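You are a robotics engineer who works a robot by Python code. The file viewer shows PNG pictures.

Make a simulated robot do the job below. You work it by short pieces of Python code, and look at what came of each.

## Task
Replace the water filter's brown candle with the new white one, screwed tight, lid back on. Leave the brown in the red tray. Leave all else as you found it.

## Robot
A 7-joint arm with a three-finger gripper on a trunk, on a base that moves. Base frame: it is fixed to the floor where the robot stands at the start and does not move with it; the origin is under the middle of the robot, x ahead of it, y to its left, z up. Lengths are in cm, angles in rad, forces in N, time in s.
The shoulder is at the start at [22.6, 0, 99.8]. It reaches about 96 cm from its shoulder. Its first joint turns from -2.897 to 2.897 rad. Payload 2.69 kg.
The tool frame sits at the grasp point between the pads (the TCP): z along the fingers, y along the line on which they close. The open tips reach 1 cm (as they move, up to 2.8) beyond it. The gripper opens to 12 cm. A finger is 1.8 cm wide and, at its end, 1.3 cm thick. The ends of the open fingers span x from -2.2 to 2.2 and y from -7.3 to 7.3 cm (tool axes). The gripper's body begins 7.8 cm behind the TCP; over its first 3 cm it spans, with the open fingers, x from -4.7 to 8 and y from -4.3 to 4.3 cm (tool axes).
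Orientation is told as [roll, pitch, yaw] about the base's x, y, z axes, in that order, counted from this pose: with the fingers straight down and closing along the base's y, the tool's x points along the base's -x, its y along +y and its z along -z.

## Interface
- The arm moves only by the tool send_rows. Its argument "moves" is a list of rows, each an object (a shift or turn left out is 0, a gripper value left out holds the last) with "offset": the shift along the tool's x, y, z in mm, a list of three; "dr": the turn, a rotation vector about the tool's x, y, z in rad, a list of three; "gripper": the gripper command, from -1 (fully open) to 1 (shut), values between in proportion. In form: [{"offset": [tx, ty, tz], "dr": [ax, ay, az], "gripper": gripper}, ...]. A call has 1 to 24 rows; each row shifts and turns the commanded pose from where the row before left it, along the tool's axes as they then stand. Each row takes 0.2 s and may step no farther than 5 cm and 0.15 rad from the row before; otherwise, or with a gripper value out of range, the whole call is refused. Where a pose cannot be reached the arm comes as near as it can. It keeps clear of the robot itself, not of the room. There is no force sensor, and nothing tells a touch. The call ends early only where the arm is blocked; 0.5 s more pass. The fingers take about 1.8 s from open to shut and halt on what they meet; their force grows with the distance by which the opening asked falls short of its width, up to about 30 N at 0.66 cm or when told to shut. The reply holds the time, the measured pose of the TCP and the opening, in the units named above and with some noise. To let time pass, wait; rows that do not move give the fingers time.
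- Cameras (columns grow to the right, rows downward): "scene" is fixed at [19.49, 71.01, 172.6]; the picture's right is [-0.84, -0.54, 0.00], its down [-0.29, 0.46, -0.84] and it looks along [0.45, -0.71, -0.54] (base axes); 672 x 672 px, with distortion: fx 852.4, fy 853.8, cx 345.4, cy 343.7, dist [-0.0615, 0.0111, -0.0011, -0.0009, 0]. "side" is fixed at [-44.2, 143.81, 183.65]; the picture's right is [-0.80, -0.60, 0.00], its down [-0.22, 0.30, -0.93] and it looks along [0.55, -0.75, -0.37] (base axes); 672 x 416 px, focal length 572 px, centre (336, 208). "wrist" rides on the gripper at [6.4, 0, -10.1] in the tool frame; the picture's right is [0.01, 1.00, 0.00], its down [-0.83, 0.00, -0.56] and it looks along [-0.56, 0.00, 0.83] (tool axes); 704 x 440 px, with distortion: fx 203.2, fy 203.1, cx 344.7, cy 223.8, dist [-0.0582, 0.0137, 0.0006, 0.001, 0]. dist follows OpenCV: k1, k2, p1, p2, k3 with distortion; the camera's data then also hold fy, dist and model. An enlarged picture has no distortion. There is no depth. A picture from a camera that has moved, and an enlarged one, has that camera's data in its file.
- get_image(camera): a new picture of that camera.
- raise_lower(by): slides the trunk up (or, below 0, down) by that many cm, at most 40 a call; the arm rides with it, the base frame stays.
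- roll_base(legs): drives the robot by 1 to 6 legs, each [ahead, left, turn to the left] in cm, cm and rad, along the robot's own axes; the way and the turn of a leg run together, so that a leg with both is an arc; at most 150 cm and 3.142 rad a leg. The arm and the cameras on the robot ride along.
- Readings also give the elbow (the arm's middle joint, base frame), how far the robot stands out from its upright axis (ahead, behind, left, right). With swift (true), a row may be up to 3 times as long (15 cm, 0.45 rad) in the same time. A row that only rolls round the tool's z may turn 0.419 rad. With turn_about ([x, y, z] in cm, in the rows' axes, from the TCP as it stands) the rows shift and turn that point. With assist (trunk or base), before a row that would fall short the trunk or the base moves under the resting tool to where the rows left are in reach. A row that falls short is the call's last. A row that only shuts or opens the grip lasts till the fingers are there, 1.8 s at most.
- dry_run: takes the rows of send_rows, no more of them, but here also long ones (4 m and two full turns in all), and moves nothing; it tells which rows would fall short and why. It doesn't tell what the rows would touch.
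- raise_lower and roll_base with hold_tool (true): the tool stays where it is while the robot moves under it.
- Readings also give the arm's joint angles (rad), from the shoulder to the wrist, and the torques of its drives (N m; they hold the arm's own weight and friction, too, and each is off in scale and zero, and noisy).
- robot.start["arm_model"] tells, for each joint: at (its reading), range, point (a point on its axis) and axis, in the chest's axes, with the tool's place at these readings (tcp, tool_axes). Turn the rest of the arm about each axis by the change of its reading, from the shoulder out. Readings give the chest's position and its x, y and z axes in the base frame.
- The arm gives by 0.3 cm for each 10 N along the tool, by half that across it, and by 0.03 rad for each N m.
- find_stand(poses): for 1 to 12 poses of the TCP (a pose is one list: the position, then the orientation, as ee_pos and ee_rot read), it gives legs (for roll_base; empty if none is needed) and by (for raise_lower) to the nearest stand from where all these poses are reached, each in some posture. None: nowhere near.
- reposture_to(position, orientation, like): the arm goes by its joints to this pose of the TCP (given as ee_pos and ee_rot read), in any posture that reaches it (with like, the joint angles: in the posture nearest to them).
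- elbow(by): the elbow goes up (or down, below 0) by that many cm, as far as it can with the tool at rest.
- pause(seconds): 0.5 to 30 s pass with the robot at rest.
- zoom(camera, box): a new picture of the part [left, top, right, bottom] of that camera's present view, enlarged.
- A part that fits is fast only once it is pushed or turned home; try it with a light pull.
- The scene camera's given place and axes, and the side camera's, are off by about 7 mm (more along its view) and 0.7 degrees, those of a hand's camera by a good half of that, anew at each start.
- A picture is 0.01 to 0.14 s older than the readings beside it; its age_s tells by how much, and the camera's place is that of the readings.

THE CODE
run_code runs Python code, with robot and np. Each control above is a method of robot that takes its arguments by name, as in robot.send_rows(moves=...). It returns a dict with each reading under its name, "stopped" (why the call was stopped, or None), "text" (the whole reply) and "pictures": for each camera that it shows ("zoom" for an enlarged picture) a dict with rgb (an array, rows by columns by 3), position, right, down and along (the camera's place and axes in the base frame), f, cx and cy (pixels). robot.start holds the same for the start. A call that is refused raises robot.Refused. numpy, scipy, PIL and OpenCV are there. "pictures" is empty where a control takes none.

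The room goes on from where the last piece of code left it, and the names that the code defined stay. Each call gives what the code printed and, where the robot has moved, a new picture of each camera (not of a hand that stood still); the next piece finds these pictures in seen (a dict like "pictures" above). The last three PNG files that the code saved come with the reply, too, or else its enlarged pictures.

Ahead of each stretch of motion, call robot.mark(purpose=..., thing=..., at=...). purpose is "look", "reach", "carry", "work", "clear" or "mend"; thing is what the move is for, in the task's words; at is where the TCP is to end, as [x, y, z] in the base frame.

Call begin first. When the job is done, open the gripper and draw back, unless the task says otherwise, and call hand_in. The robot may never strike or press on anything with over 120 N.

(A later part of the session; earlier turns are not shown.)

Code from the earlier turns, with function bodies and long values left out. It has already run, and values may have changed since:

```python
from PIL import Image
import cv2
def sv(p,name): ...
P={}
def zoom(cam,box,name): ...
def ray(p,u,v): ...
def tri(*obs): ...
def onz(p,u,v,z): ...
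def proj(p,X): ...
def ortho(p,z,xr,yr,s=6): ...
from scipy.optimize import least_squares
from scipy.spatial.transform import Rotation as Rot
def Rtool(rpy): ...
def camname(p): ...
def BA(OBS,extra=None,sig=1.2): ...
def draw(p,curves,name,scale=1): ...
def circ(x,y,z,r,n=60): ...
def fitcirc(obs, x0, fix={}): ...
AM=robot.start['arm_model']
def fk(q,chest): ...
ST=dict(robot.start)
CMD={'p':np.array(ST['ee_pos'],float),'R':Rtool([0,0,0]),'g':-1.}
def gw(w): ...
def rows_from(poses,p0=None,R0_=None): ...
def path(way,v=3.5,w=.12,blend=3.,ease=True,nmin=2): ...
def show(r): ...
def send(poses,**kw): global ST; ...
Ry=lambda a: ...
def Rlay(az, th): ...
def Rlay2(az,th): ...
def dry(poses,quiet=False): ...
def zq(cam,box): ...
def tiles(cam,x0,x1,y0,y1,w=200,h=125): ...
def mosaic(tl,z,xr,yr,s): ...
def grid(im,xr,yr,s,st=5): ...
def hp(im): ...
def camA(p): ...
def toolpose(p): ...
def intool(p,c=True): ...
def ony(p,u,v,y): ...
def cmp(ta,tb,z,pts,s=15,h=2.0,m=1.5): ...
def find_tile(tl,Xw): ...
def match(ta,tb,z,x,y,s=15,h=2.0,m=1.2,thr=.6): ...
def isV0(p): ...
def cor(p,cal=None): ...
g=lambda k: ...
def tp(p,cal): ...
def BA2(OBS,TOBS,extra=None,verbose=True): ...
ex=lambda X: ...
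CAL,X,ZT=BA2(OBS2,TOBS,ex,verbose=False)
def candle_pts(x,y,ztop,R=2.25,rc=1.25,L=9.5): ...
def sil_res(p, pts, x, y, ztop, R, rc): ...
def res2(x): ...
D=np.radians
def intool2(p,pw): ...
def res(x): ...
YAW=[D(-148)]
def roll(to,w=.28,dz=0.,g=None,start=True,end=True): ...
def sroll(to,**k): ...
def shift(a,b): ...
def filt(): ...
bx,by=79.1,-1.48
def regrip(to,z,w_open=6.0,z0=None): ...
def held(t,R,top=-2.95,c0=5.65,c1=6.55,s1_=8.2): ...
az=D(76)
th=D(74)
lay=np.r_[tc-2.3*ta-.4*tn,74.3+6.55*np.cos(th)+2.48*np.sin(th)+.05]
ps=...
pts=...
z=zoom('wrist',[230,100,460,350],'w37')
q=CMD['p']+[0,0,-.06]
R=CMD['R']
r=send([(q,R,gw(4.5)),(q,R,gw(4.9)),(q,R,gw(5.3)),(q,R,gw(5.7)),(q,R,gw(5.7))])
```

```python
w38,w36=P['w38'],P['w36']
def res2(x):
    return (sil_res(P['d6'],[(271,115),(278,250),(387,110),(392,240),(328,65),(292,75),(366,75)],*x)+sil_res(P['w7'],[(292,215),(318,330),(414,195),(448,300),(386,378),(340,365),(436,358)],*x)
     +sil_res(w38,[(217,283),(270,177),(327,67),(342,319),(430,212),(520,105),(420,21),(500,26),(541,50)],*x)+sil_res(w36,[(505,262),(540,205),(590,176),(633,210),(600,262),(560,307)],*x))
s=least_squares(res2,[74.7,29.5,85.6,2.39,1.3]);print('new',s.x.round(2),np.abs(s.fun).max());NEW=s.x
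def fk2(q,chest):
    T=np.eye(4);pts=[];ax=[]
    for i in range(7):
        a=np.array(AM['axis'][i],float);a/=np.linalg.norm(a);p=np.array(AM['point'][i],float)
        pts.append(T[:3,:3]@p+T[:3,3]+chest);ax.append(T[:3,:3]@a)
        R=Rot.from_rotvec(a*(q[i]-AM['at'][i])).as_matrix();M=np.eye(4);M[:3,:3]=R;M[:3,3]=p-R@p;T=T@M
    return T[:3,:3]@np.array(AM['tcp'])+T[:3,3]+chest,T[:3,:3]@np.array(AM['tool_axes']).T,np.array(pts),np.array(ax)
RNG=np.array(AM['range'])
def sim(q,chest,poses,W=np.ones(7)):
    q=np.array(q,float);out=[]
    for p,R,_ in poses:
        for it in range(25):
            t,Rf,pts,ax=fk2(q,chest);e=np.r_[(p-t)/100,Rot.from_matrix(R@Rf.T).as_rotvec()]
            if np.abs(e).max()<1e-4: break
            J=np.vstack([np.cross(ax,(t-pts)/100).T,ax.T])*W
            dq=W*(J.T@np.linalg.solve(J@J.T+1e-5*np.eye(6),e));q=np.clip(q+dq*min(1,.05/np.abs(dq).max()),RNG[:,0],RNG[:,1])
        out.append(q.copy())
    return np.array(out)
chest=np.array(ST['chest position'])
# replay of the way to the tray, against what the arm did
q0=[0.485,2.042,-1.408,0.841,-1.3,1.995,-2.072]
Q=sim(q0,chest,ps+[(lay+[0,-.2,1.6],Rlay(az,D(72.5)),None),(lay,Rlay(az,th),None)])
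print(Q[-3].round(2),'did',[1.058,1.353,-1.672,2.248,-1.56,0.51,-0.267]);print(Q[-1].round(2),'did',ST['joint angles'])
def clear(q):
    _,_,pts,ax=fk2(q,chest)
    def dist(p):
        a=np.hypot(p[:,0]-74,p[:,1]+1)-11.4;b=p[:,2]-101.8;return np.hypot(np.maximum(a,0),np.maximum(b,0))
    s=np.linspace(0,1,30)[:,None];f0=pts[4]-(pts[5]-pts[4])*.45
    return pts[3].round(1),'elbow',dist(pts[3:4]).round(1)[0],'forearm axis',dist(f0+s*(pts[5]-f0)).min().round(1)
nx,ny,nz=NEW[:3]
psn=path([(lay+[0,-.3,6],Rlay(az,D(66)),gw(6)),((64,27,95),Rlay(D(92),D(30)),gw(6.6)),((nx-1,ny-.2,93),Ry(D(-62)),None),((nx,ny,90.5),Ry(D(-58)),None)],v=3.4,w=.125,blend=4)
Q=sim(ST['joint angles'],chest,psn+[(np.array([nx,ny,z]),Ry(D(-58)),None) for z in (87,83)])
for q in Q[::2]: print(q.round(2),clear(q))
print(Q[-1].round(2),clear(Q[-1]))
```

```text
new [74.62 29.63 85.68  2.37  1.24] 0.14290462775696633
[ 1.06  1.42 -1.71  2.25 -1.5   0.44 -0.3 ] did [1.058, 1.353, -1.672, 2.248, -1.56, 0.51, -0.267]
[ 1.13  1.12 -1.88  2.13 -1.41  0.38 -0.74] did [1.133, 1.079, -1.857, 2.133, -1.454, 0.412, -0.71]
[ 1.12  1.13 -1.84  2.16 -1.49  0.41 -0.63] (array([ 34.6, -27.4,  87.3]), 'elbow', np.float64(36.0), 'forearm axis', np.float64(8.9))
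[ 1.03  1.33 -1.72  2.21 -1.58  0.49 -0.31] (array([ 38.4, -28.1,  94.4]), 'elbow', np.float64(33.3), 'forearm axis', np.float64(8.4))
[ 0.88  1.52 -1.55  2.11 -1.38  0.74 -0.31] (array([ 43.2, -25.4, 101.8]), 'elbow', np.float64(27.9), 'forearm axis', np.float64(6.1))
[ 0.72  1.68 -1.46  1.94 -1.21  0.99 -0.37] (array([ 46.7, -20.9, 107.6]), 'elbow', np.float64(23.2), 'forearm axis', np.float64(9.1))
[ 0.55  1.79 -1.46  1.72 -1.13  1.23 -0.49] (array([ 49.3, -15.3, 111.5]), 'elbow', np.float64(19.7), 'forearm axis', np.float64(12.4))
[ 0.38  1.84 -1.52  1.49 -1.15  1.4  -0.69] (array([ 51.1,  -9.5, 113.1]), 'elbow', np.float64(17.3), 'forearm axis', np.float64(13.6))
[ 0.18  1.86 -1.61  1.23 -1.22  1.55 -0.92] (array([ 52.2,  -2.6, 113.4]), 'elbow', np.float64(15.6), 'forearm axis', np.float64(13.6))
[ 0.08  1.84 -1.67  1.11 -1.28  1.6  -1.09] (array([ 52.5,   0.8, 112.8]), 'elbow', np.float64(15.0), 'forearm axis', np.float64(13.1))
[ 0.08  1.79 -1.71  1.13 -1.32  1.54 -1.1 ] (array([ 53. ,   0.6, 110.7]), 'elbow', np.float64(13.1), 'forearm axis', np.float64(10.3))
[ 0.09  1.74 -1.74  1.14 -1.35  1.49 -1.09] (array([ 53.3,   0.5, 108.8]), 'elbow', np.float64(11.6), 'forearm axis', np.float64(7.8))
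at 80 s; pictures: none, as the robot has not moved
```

```python
nx,ny,nz=74.65,29.6,85.68
psn=path([(lay+[-.2,-.2,7],Rlay(az,D(66)),gw(6)),((61.5,26.5,95),Rlay(D(86),D(33)),gw(6.6)),((nx-2,ny-.3,94),Ry(D(-66)),None),((nx,ny,90.5),Ry(D(-60)),None)],v=3.4,w=.125,blend=4)
Q=sim(ST['joint angles'],chest,psn)
for (p,_,_),q in zip(psn,Q): print(p.round(1),clear(q)[0],clear(q)[4])
d=dry(psn+[(np.array([nx,ny,82.7]),Ry(D(-60)),None)])
if 'would fall short' not in d and min(clear(q)[4] for q in Q)>6.8:
    robot.mark(purpose='reach',thing='the new white candle',at=[nx,ny,82.7])
    r=send(psn);print(clear(r['joint angles']))
    z=zoom('wrist',[235,100,455,290],'w39');print(toolpose(z)[0])
    draw(z,candle_pts(nx,ny,nz,2.39,1.3,8.6),'a.png')
```

```text
[59.5 24.9 79.6] [ 34.5 -27.4  87.1] 9.0
[59.4 24.8 82. ] [ 36.1 -28.1  90.3] 9.0
[59.4 24.8 84.2] [ 37.7 -28.3  93.6] 9.0
[59.7 25.  86.6] [ 40.  -27.7  97.6] 8.3
[60.1 25.4 88.9] [ 42.1 -26.5 101.5] 7.7
[60.5 25.7 90.9] [ 43.9 -24.7 104.9] 8.4
[61.1 26.1 92.5] [ 45.4 -22.6 107.9] 10.2
[61.9 26.4 93.7] [ 46.8 -20.1 110.3] 12.0
[63.1 26.8 94.4] [ 48.  -17.5 111.8] 13.1
[64.6 27.3 94.7] [ 49.1 -14.9 112.8] 13.8
[66.3 27.7 94.6] [ 50.2 -11.9 113.5] 14.2
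[68.1 28.1 94.4] [ 51.   -8.9 114. ] 14.5
[70.2 28.7 94.1] [ 51.6  -5.4 114.2] 14.6
[72.2 29.2 93.5] [ 52.1  -2.  114.1] 14.4
[73.4 29.4 92.6] [ 52.3   0.2 113.6] 14.0
[74.2 29.5 91.3] [ 52.5   0.6 112.8] 13.0
[74.6 29.6 90.5] [ 52.6   1.  112.3] 12.4
every row is in reach
{'t': 83.9, 'stopped': None, 'ee_pos': [74.93, 29.8, 90.5], 'ee_rot': [-0.002, 0.006, -1.049], 'width': 6.6, 'joint angles': [0.065, 1.826, -1.674, 1.075, -1.292, 1.606, -1.091], 'joint torques': [0.71, 22.83, 8.65, -3.03, -0.14, -0.2, 0.02], 'elbow': [52.64, 1.3, 111.61], 'chest position': [7.61, 0.0, 103.24]}
err [0.28 0.2  0.  ] [ 0.004  0.005 -0.002]
(array([ 52.6,   1.3, 112.2]), 'elbow', np.float64(14.5), 'forearm axis', np.float64(12.4))
[74.65231736 29.72425907 90.49355678]
at 84 s; pictures: scene, wrist, side, w39.png, a.png
```

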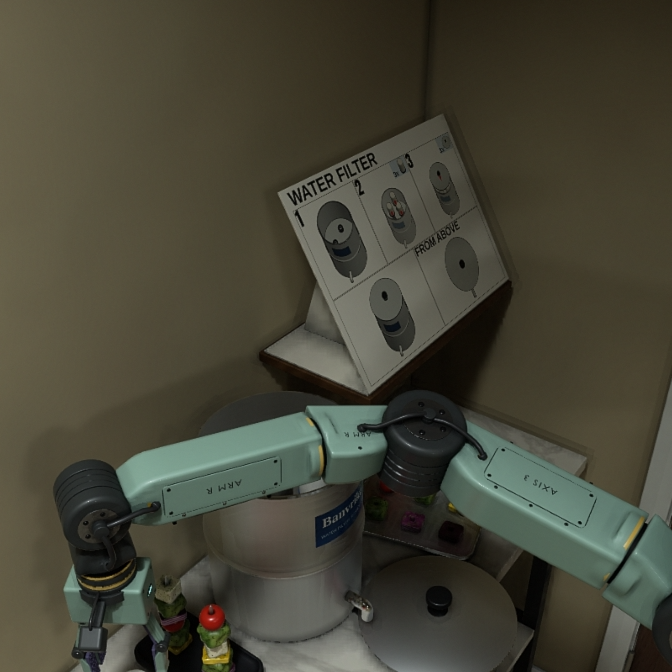

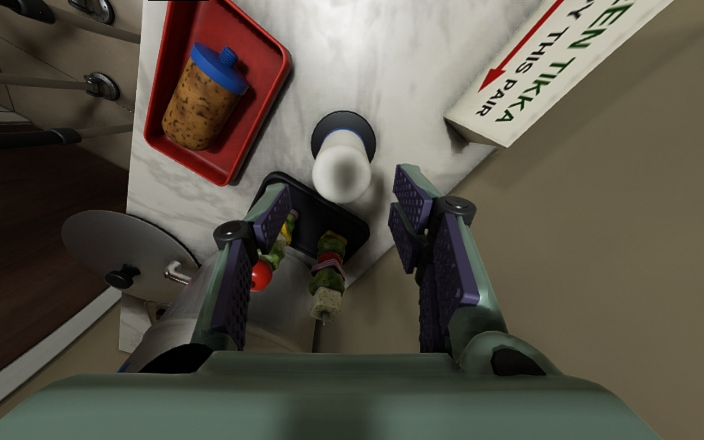

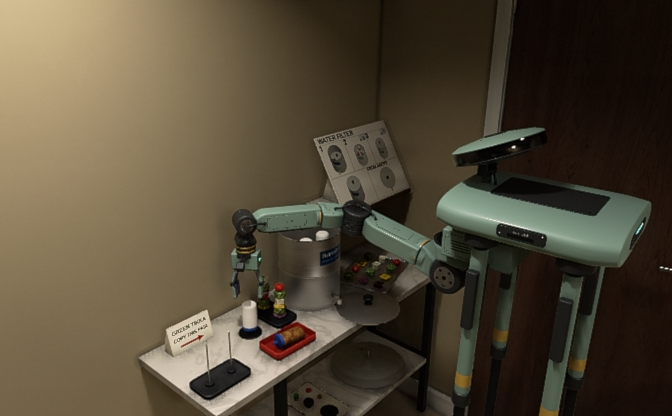

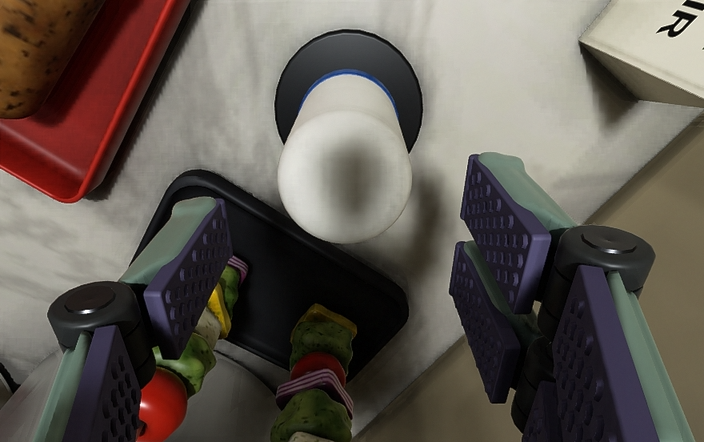

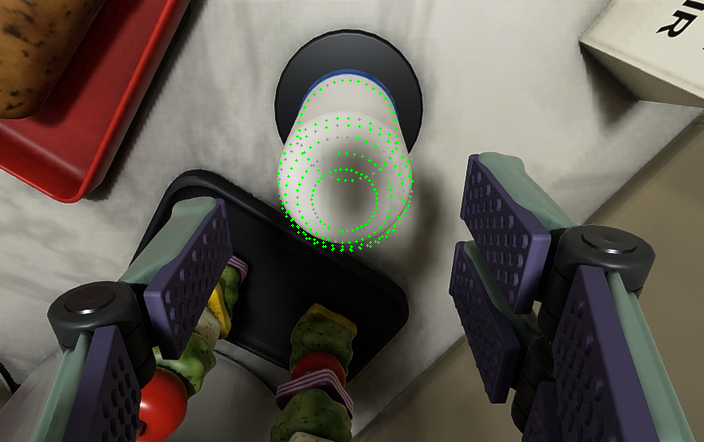

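```python
def sil_tool(p,pts,x,y,top,R=2.39,rc=1.3,ax=0,ay=0):
    q=intool(p);out=[]
    Rr=Rot.from_rotvec([-ay,ax,0]).as_matrix()
    for u,v in pts:
        o,d=ray(q,u,v);o=Rr.T@(o-[x,y,top]);d=Rr.T@d;t0=(np.array([0,0,3])-o)@d;t=t0+np.linspace(-9,9,901);w=o+t[:,None]*d
        a=np.hypot(w[:,0],w[:,1])-(R-rc);b=rc-w[:,2]
        out.append((np.hypot(np.maximum(a,0),np.maximum(b,0))+np.minimum(np.maximum(a,b),0)-rc).min())
    return out
def collar_tool(p,pts,x,y,zc,r=2.48):
    q=intool(p);out=[]
    for u,v in pts:
        o,d=ray(q,u,v);w=o+d*(zc-o[2])/d[2];out.append(np.hypot(w[0]-x,w[1]-y)-r)
    return out
def blue_edge(p,u0,u1,v0,v1,step=8):
    im=p['rgb'].astype(float);m=(im[...,2]>1.5*im[...,0]+12)&(im[...,2]>im[...,1]+8);pts=[]
    for u in range(u0,u1,step):
        k=np.nonzero(m[v0:v1,u])[0]
        if len(k)>1: pts.append((u,v0+k[0]-.5))
    return pts
w39=P['w39']
for nm,p,sp,box,t0 in [('brown held',P['w34'],[(236,285),(447,285),(341,383),(268,355),(415,355),(272,180),(420,178)],(290,405,90,170),-2.9),
                    ('brown before',P['w17'],[(275,160),(417,165),(346,229),(297,210),(397,209),(291,105),(405,100)],(305,375,35,90),4.9),
                    ('white now',w39,[(278,178),(412,178),(345,244),(298,225),(393,225),(291,133),(402,130)],(305,395,60,110),4.8)]:
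    be=blue_edge(p,*box)
    s=least_squares(lambda x:sil_tool(p,sp,*x)+collar_tool(p,be,x[0],x[1],x[2]+9.45),[0,0,t0]);print(nm,s.x.round(2),len(be),np.abs(s.fun).max().round(2))
```

```text
brown held [ 0.03  0.02 -2.71] 15 0.1
brown before [0.16 0.04 4.95] 8 0.12
white now [ 0.07 -0.01  4.9 ] 12 0.04
at 84 s; pictures: none, as the robot has not moved
```

```python
robot.mark(purpose='reach',thing='the new white candle',at=[nx,ny,82.8])
q=np.array([nx,ny,82.8]);R=CMD['R']
REFH=zq('side',[232,322,268,344])
r=send(path([(q,None,gw(6.0))],v=2.2)+[(q,R,1.)]);print(clear(r['joint angles']))
z=zoom('wrist',[235,130,455,310],'w40')
if 4.5<r['width']<5.1:
    robot.mark(purpose='carry',thing='the new white candle',at=[nx,ny,87])
    r=send(path([(q+[0,0,4.2],None,None)],v=1.3))
    zoom('side',[220,280,290,345],'d24');zoom('wrist',[235,130,455,310],'w41')
```

```text
{'t': 86.5, 'stopped': None, 'ee_pos': [74.76, 29.77, 82.94], 'ee_rot': [0.004, 0.003, -1.05], 'width': 4.78, 'joint angles': [0.084, 1.73, -1.73, 1.14, -1.358, 1.492, -1.058], 'joint torques': [0.12, 23.0, 9.1, -2.33, 0.02, -0.15, -0.02], 'elbow': [53.5, 0.58, 108.12], 'chest position': [7.61, 0.01, 103.24]}
err [0.11 0.17 0.14] [ 0.005 -0.002 -0.003]
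(array([ 53.4,   0.5, 108.6]), 'elbow', np.float64(11.5), 'forearm axis', np.float64(7.7))
{'t': 88.0, 'stopped': None, 'ee_pos': [74.76, 29.69, 87.14], 'ee_rot': [0.001, 0.004, -1.047], 'width': 4.78, 'joint angles': [0.08, 1.784, -1.695, 1.119, -1.325, 1.552, -1.07], 'joint torques': [-0.49, 23.71, 9.93, -3.19, 0.0, 0.0, -0.05], 'elbow': [53.23, 0.47, 110.15], 'chest position': [7.62, 0.01, 103.24]}
err [0.11 0.09 0.14] [0.004 0.001 0.   ]
at 88 s; pictures: scene, wrist, side, w40.png, d24.png, w41.png
```

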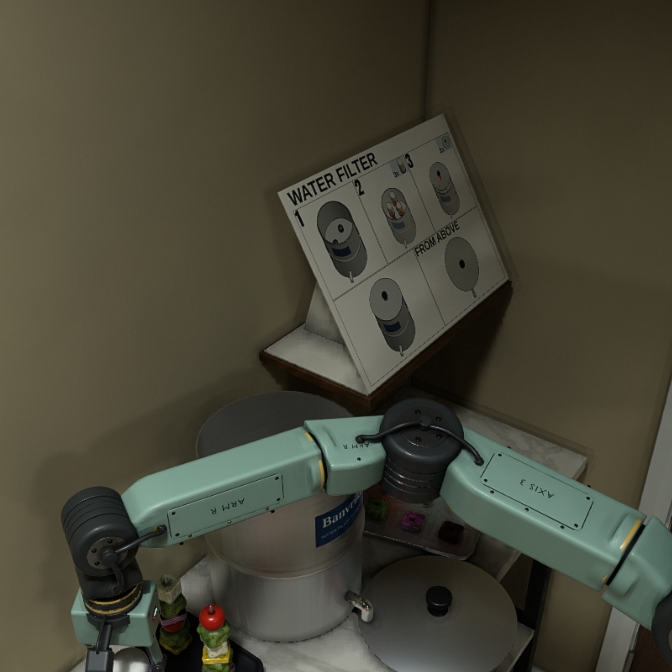

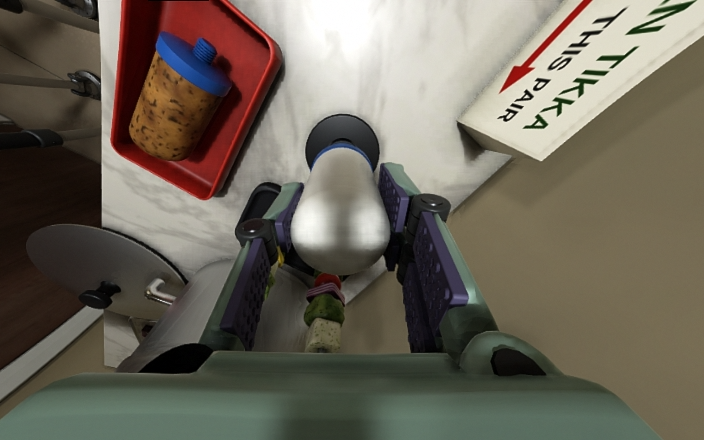

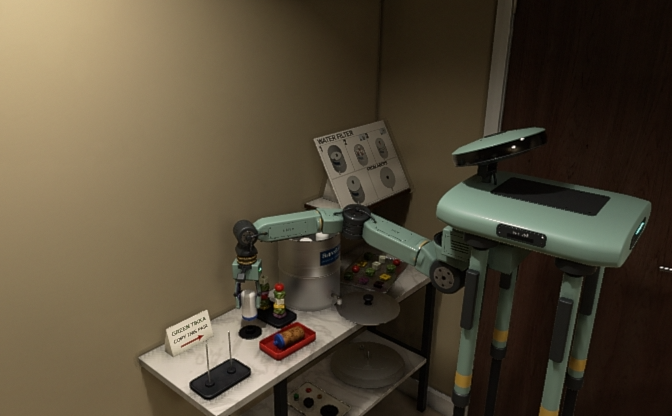

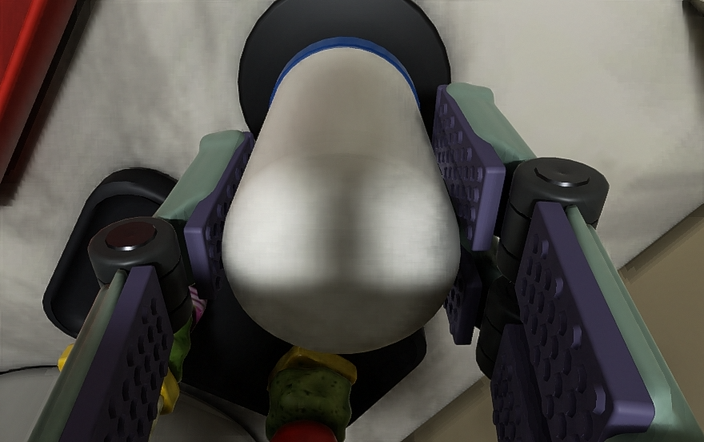

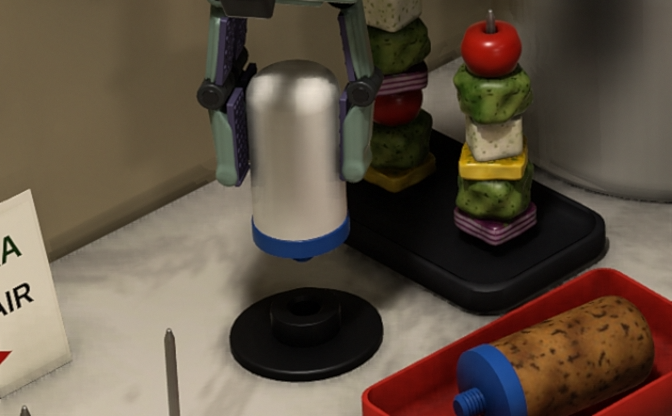

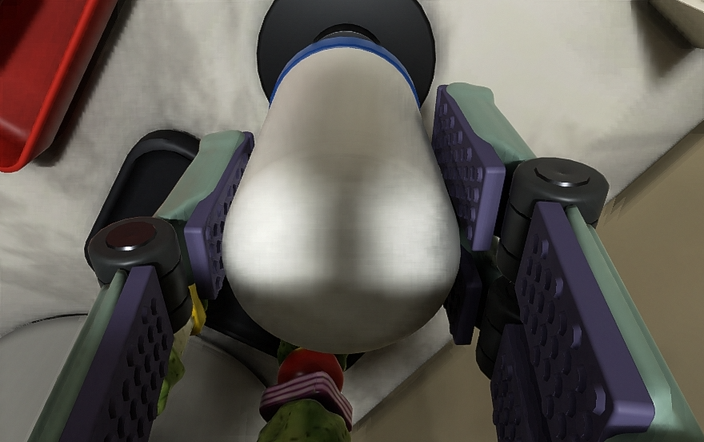

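```python
ps=path([((74.5,27,101),Ry(D(-50)),None),((74.8,16.5,112.4),Ry(D(-36)),None),((78.9,-1.4,112.6),Ry(D(-14)),None),((bx,by,106),Ry(D(2)),None),((bx,by,99.8),Ry(D(12)),None)],v=3.3,w=.125,blend=3)
Q=sim(ST['joint angles'],chest,ps)
for (p,_,_),q in zip(ps,Q): print(p.round(1),'stem z',round(p[2]-8.1,1),'r',round(np.hypot(p[0]-74,p[1]+1),1),clear(q)[0],q[[1,5,6]].round(2))
d=dry(ps)
```

```text
[74.6 29.4 88.1] stem z 80.0 r 30.4 [ 52.9   0.5 111. ] [ 1.79  1.56 -1.09]
[74.6 28.9 90.5] stem z 82.4 r 30.0 [ 52.7   0.3 112.1] [ 1.82  1.6  -1.13]
[74.6 28.4 93.7] stem z 85.6 r 29.4 [5.230e+01 1.000e-01 1.136e+02] [ 1.86  1.64 -1.18]
[74.5 27.8 96.9] stem z 88.8 r 28.8 [5.18e+01 1.00e-01 1.15e+02] [ 1.9   1.69 -1.24]
[ 74.5  27.  100. ] stem z 91.9 r 28.0 [ 51.3   0.2 116.3] [ 1.94  1.74 -1.3 ]
[ 74.5  25.4 102.7] stem z 94.6 r 26.4 [ 50.9  -0.5 117.5] [ 1.97  1.78 -1.38]
[ 74.6  23.2 105.1] stem z 97.0 r 24.2 [ 50.4  -1.7 118.6] [ 2.    1.82 -1.46]
[ 74.7  21.  107.5] stem z 99.4 r 22.0 [ 49.8  -2.6 119.6] [ 2.03  1.86 -1.55]
[ 74.7  18.8 109.9] stem z 101.8 r 19.8 [ 49.2  -3.4 120.5] [ 2.06  1.9  -1.64]
[ 74.9  16.4 111.8] stem z 103.7 r 17.5 [ 48.7  -4.2 121.3] [ 2.08  1.94 -1.74]
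[ 75.5  13.5 112.4] stem z 104.3 r 14.6 [ 48.4  -5.6 121.4] [ 2.08  1.95 -1.86]
[ 76.2  10.4 112.5] stem z 104.4 r 11.6 [ 48.2  -7.1 121.3] [ 2.08  1.96 -1.99]
[ 76.9   7.2 112.5] stem z 104.4 r 8.7 [ 47.9  -8.5 121.1] [ 2.07  1.97 -2.12]
[ 77.7   4.  112.5] stem z 104.4 r 6.2 [ 47.7  -9.5 120.9] [ 2.07  1.97 -2.25]
[ 78.4   0.9 112.5] stem z 104.4 r 4.8 [ 47.6 -10.3 120.7] [ 2.06  1.98 -2.4 ]
[ 78.8  -1.  111.5] stem z 103.4 r 4.8 [ 47.5 -11.4 120.1] [ 2.04  1.97 -2.51]
[ 79.   -1.4 108.9] stem z 100.8 r 5.0 [ 47.5 -13.  118.9] [ 2.    1.93 -2.6 ]
[ 79.1  -1.5 105.8] stem z 97.7 r 5.1 [ 47.5 -14.6 117.4] [ 1.96  1.88 -2.68]
[ 79.1  -1.5 102.7] stem z 94.6 r 5.1 [ 47.5 -15.8 115.9] [ 1.91  1.84 -2.74]
[ 79.1  -1.5 100.8] stem z 92.7 r 5.1 [ 47.6 -16.5 115. ] [ 1.89  1.81 -2.78]
[79.1 -1.5 99.8] stem z 91.7 r 5.1 [ 47.6 -16.8 114.5] [ 1.87  1.8  -2.8 ]
every row is in reach
at 88 s; pictures: scene, wrist, side
```

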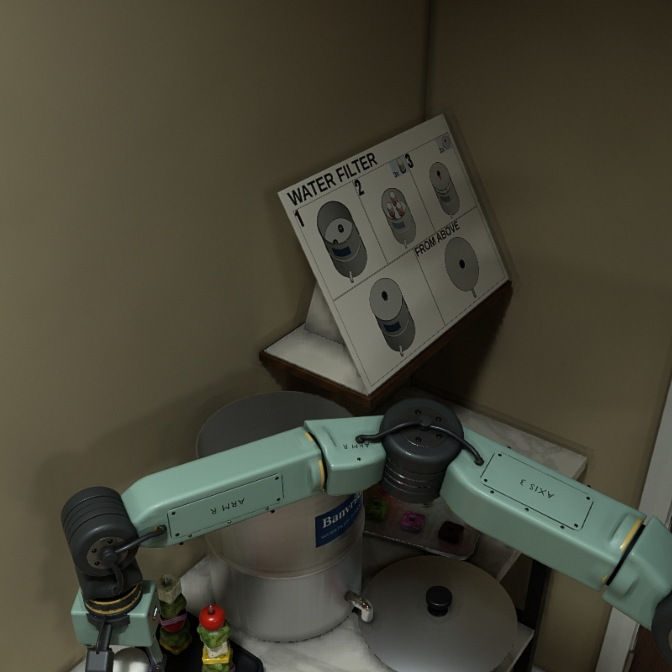

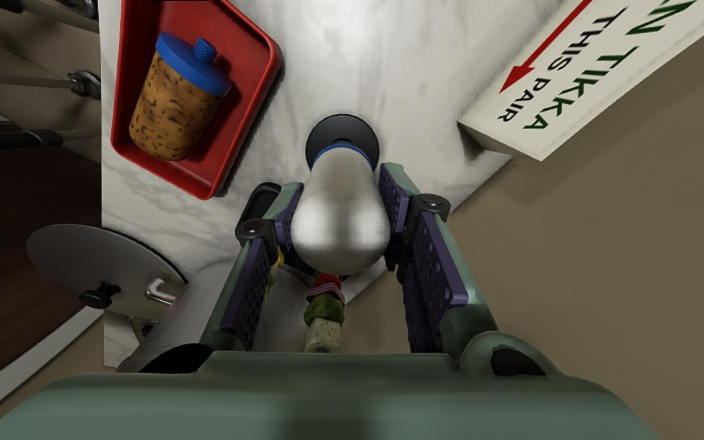

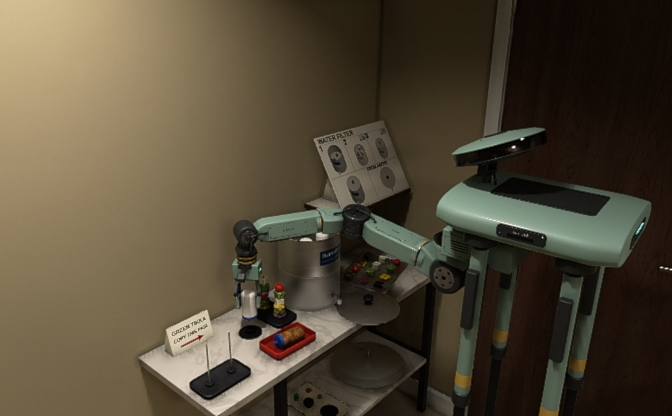

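```python
robot.mark(purpose='carry',thing='the new white candle',at=[bx,by,97.4])
r=send(ps);YAW[0]=D(12)
z=zoom('wrist',[235,130,455,310],'w42');print(toolpose(z)[0])
zoom('scene',[195,375,315,495],'s30');zoom('scene',[225,455,305,515],'s31');zoom('side',[275,190,335,245],'d25')
```

```text
{'t': 92.6, 'stopped': None, 'ee_pos': [79.22, -1.36, 99.65], 'ee_rot': [-0.001, 0.001, 0.207], 'width': 4.78, 'joint angles': [0.611, 1.88, -1.466, 1.117, -1.333, 1.796, -2.798], 'joint torques': [0.54, 22.48, 9.23, -2.23, 0.0, -0.21, -0.01], 'elbow': [47.57, -16.6, 114.21], 'chest position': [7.63, 0.01, 103.22]}
err [ 0.12  0.12 -0.15] [-0.001  0.001 -0.002]
[79.09104399 -1.50166613 99.74891796]
at 93 s; pictures: scene, wrist, side, s30.png, s31.png, d25.png
```

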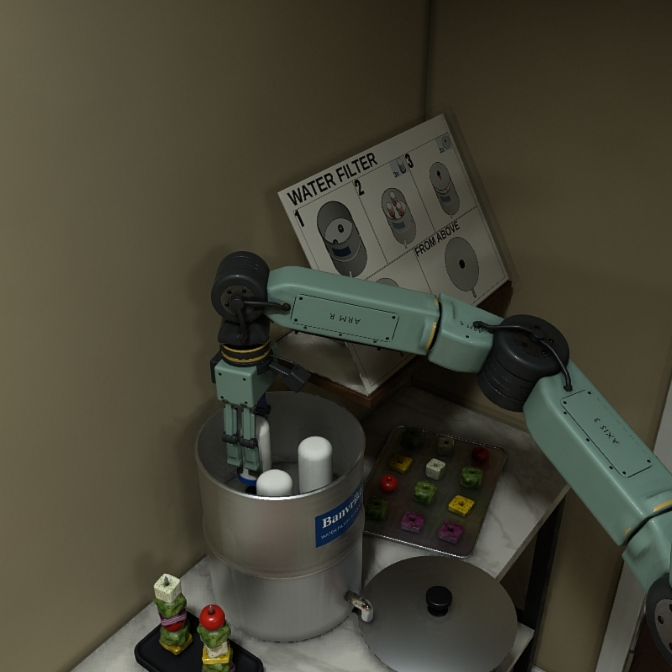

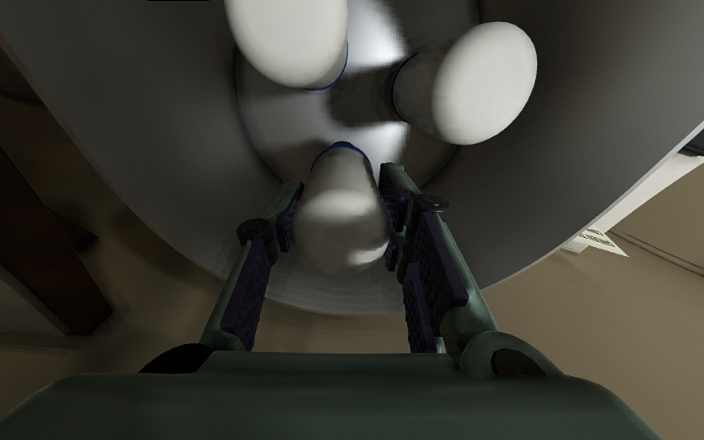

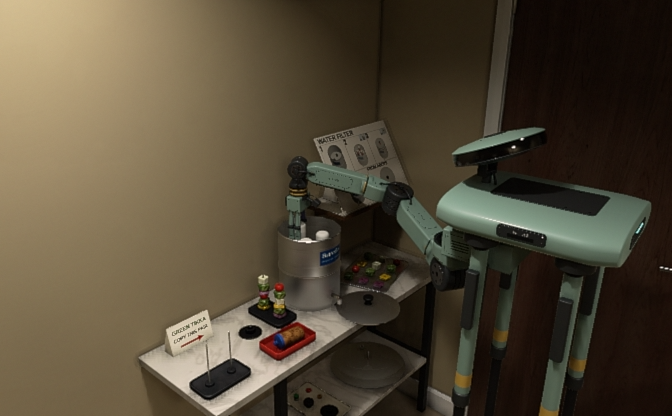

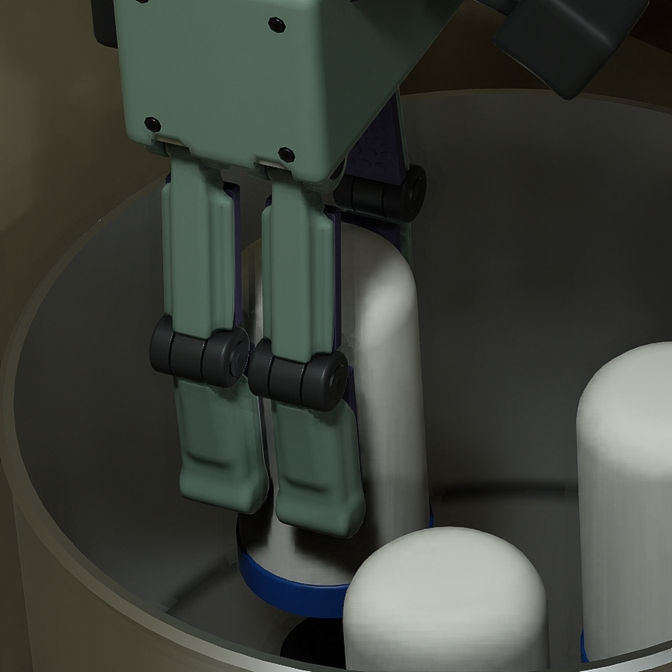

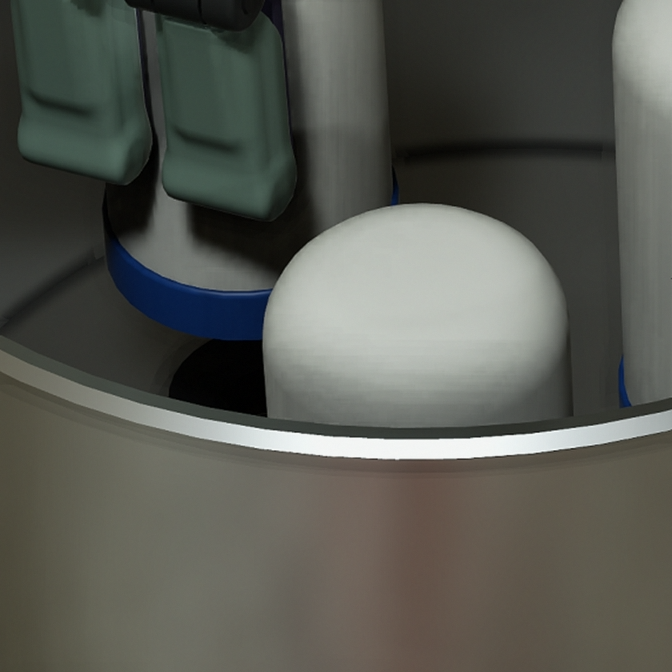

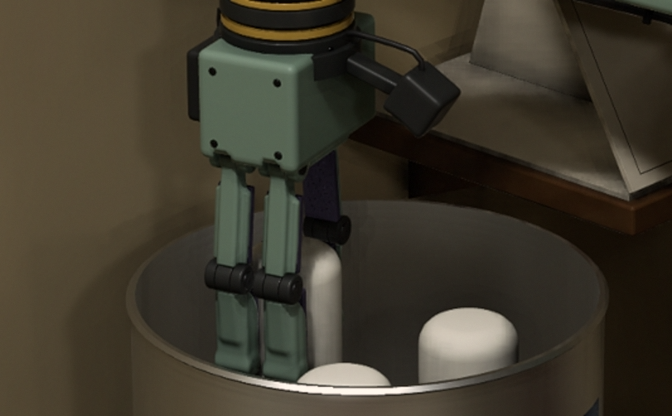

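```python
z=zoom('wrist',[310,125,375,165],'w43');Image.fromarray(z['rgb']).point(lambda v:255*(v/255)**.55).save('a.png')
R12=Ry(D(12))
def hand_from_screws(p,pts,z):
    f=lambda x:np.ravel([proj(cor(p),np.r_[x,z]+R12@X[n])[0]-uv for n,uv in pts])
    s=least_squares(f,[79,-1.5]);return s.x.round(2),s.fun.round(1)
def blob(p,u,v,h=12):
    g=p['rgb'].astype(float).sum(2)[v-h:v+h+1,u-h:u+h+1];m=g<.55*np.median(g);m=cv2.morphologyEx(m.astype(np.uint8),cv2.MORPH_CLOSE,np.ones((7,7),np.uint8));ys,xs=np.nonzero(m);return np.array([u-h+xs.mean(),v-h+ys.mean()])
for nm,a,b,z_ in [('s21',(164,106),(295,138),97.12),('s23',(164,102),(296,133),97.24),('s25',(162,100),(293,130),97.32),('s27',(167,89),(300,119),97.64),('s30',(153,124),(286,155),99.76)]:
    pts=[('LL',blob(P[nm],*a)),('LR',blob(P[nm],*b))]
    print(nm,hand_from_screws(P[nm],pts,z_))
cs=[circ(79.15,-1.47,90.25,1.6,60),circ(79.15,-1.47,90.25,.8,40)]
Image.fromarray(np.vstack([np.array(Image.fromarray(draw(z,cs,None)).point(lambda v:255*(v/255)**.55))[:,:672],draw(P['w35'],cs,None)[:,:672]])).save('b.png')
draw(P['s29'],cs,'c.png')
```

```text
s21 (array([79.05, -1.44]), array([-1.6,  1.1,  1.6, -1.2]))
s23 (array([79.04, -1.46]), array([-1.7,  0.6,  1.7, -0.6]))
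s25 (array([79.07, -1.44]), array([-2. ,  0.4,  2. , -0.4]))
s27 (array([78.95, -1.53]), array([-1.6,  0.1,  1.6, -0.2]))
s30 (array([79.14, -1.49]), array([-1.6,  0.6,  1.6, -0.7]))
at 93 s; pictures: a.png, b.png, c.png
```

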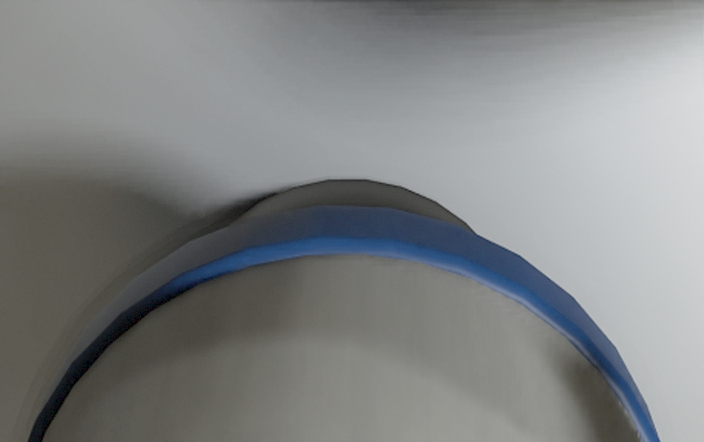

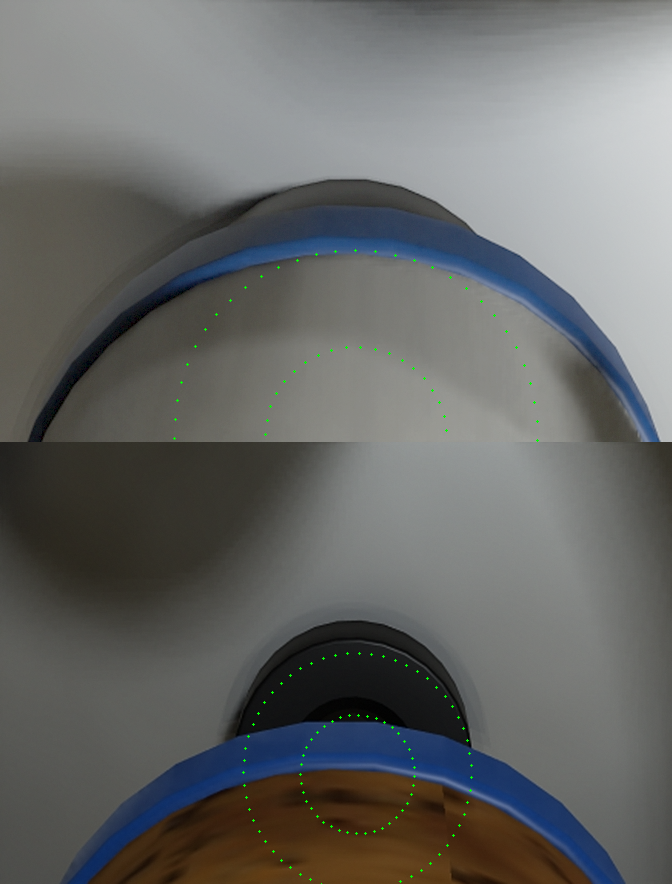

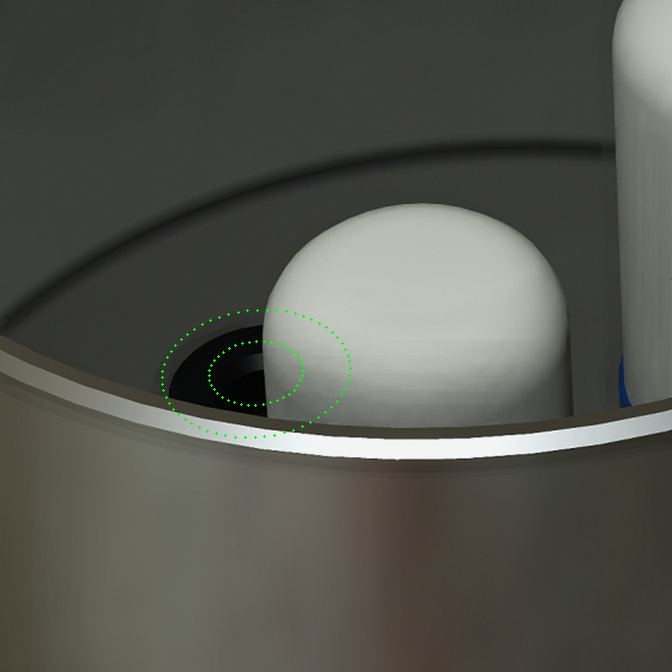

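```python
bx,by=79.06,-1.48
robot.mark(purpose='carry',thing='the new white candle',at=[bx,by,97.2])
r=send([(np.array([bx,by,z]),Ry(D(12)),None) for z in (99.3,98.7,98.2,97.8,97.45,97.2)])
z=zoom('wrist',[235,130,455,310],'w44');print(toolpose(z)[0]);filt()
zoom('scene',[195,395,315,515],'s32')
Image.fromarray(np.hstack([P['s25']['rgb'],P['s32']['rgb']])).save('b.png')
```

```text
{'t': 93.9, 'stopped': None, 'ee_pos': [79.25, -1.53, 97.45], 'ee_rot': [0.001, -0.001, 0.204], 'width': 4.78, 'joint angles': [0.628, 1.848, -1.478, 1.161, -1.349, 1.761, -2.779], 'joint torques': [-0.23, 20.14, 8.6, -1.6, 0.72, -0.01, -0.05], 'elbow': [47.63, -17.75, 113.24], 'chest position': [7.63, 0.0, 103.23]}
err [ 0.19 -0.05  0.25] [ 0.001 -0.001 -0.005]
[79.19372206 -1.52610908 97.41745184]
filter shift px (label, tap): [0.5 0.5] [0.5 0.5]
at 94 s; pictures: scene, wrist, side, w44.png, s32.png, b.png
```

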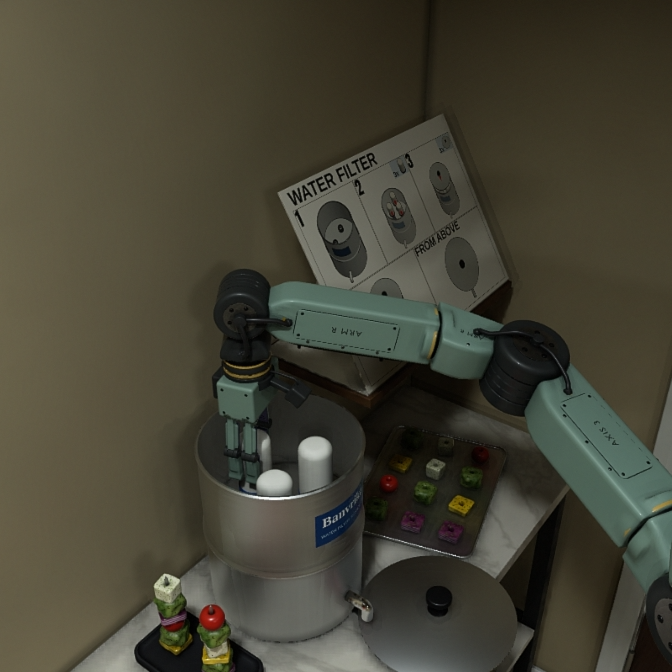

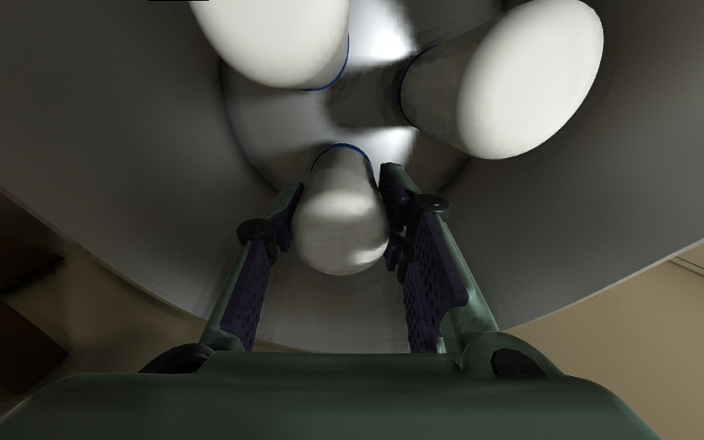

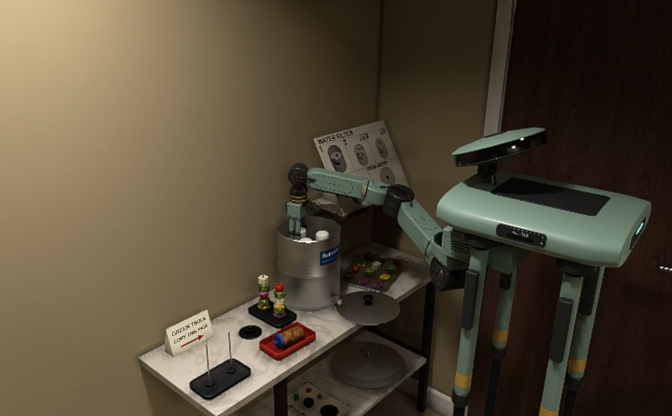

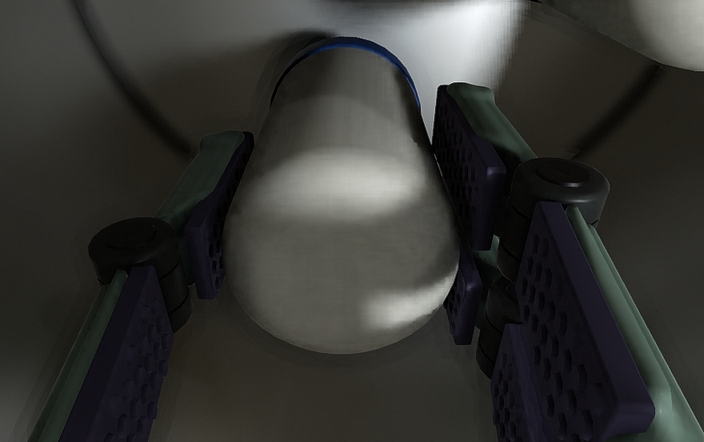

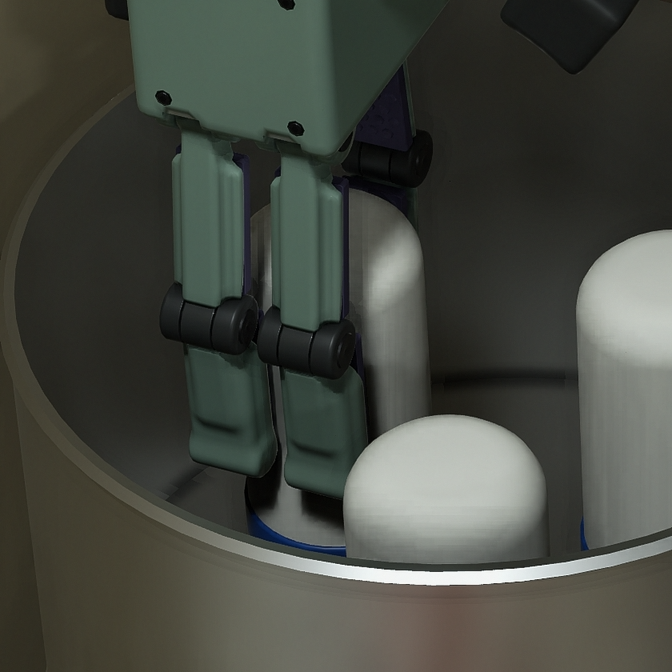

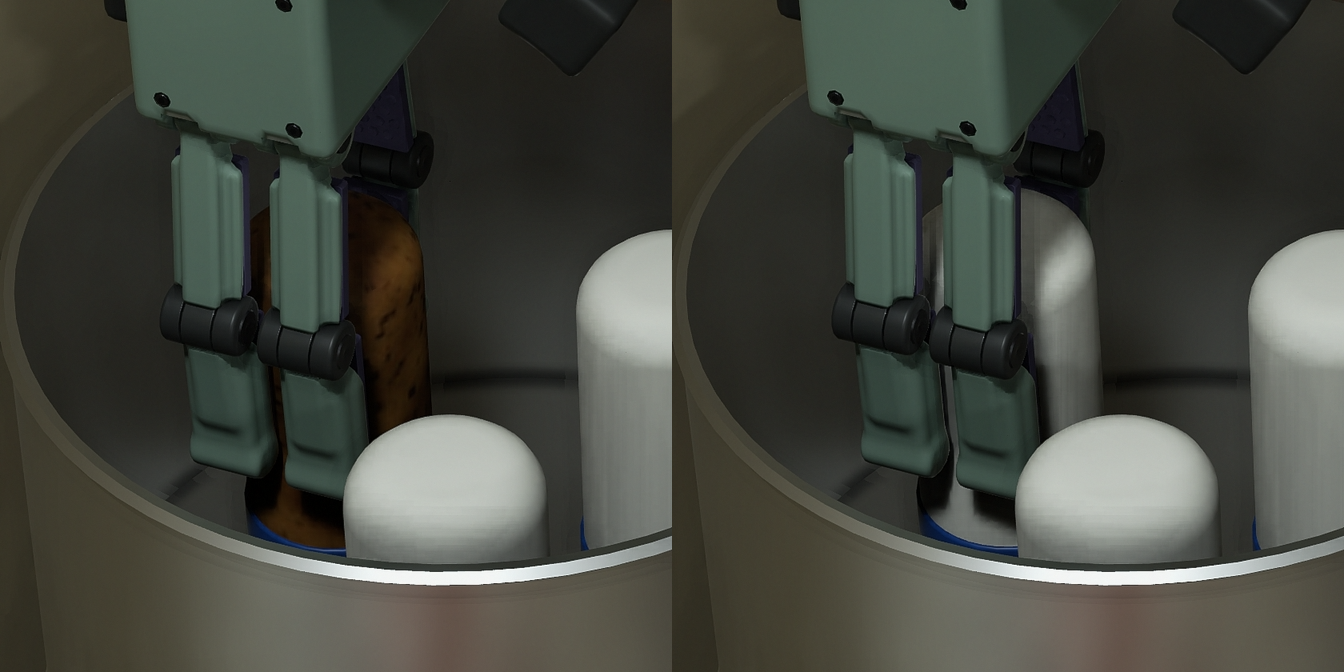

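```python
bx,by=79.1,-1.48
robot.mark(purpose='work',thing='the new white candle',at=[bx,by,97.1])
CMD_old=CMD['p'].copy()
ps=roll(D(-148),w=.26,dz=-.13);ps=[(np.array([bx,by,p[2]]),R,g_) for p,R,g_ in ps]
r=send(ps);YAW[0]=D(-148);filt()
z=zoom('wrist',[235,130,455,310],'w45');print(toolpose(z)[0])
zoom('scene',[195,395,315,515],'s33')
def side(*ks,box=(200,150,470,570)):
    Image.fromarray(np.hstack([P[k]['rgb'][box[1]:box[3],box[0]:box[2]] for k in ks])).point(lambda v:255*(v/255)**.75).save('b.png')
side('s14','s22','s24','s26','s33')
def topv(k,u=372):
    # row of the candle's upper outline in one column
    a=P[k]['rgb'][165:235,u-1:u+2].astype(float).mean(1);d=np.abs(np.diff(a,axis=0)).sum(1);return d
for k in ('s14','s16','s18','s20','s22','s24','s26','s33'):
    d=topv(k,385);i=20+np.argmax(d[20:]);print(k,165+i)
```

```text
{'t': 96.7, 'stopped': None, 'ee_pos': [79.2, -1.45, 97.24], 'ee_rot': [0.002, -0.002, -2.584], 'width': 4.78, 'joint angles': [0.628, 1.965, -1.662, 1.164, -1.175, 1.649, -0.024], 'joint torques': [-0.8, 20.71, 7.54, -3.49, 0.19, -0.08, 0.05], 'elbow': [46.76, -16.75, 116.71], 'chest position': [7.6, 0.01, 103.23]}
err [0.1  0.03 0.17] [-0.003  0.001 -0.001]
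filter shift px (label, tap): [0.5 0.5] [0.5 0.5]
[79.09958649 -1.36237218 97.38464817]
s14 218
s16 215
s18 212
s20 210
s22 207
s24 204
s26 186
s33 202
at 97 s; pictures: scene, wrist, side, w45.png, s33.png, b.png
```

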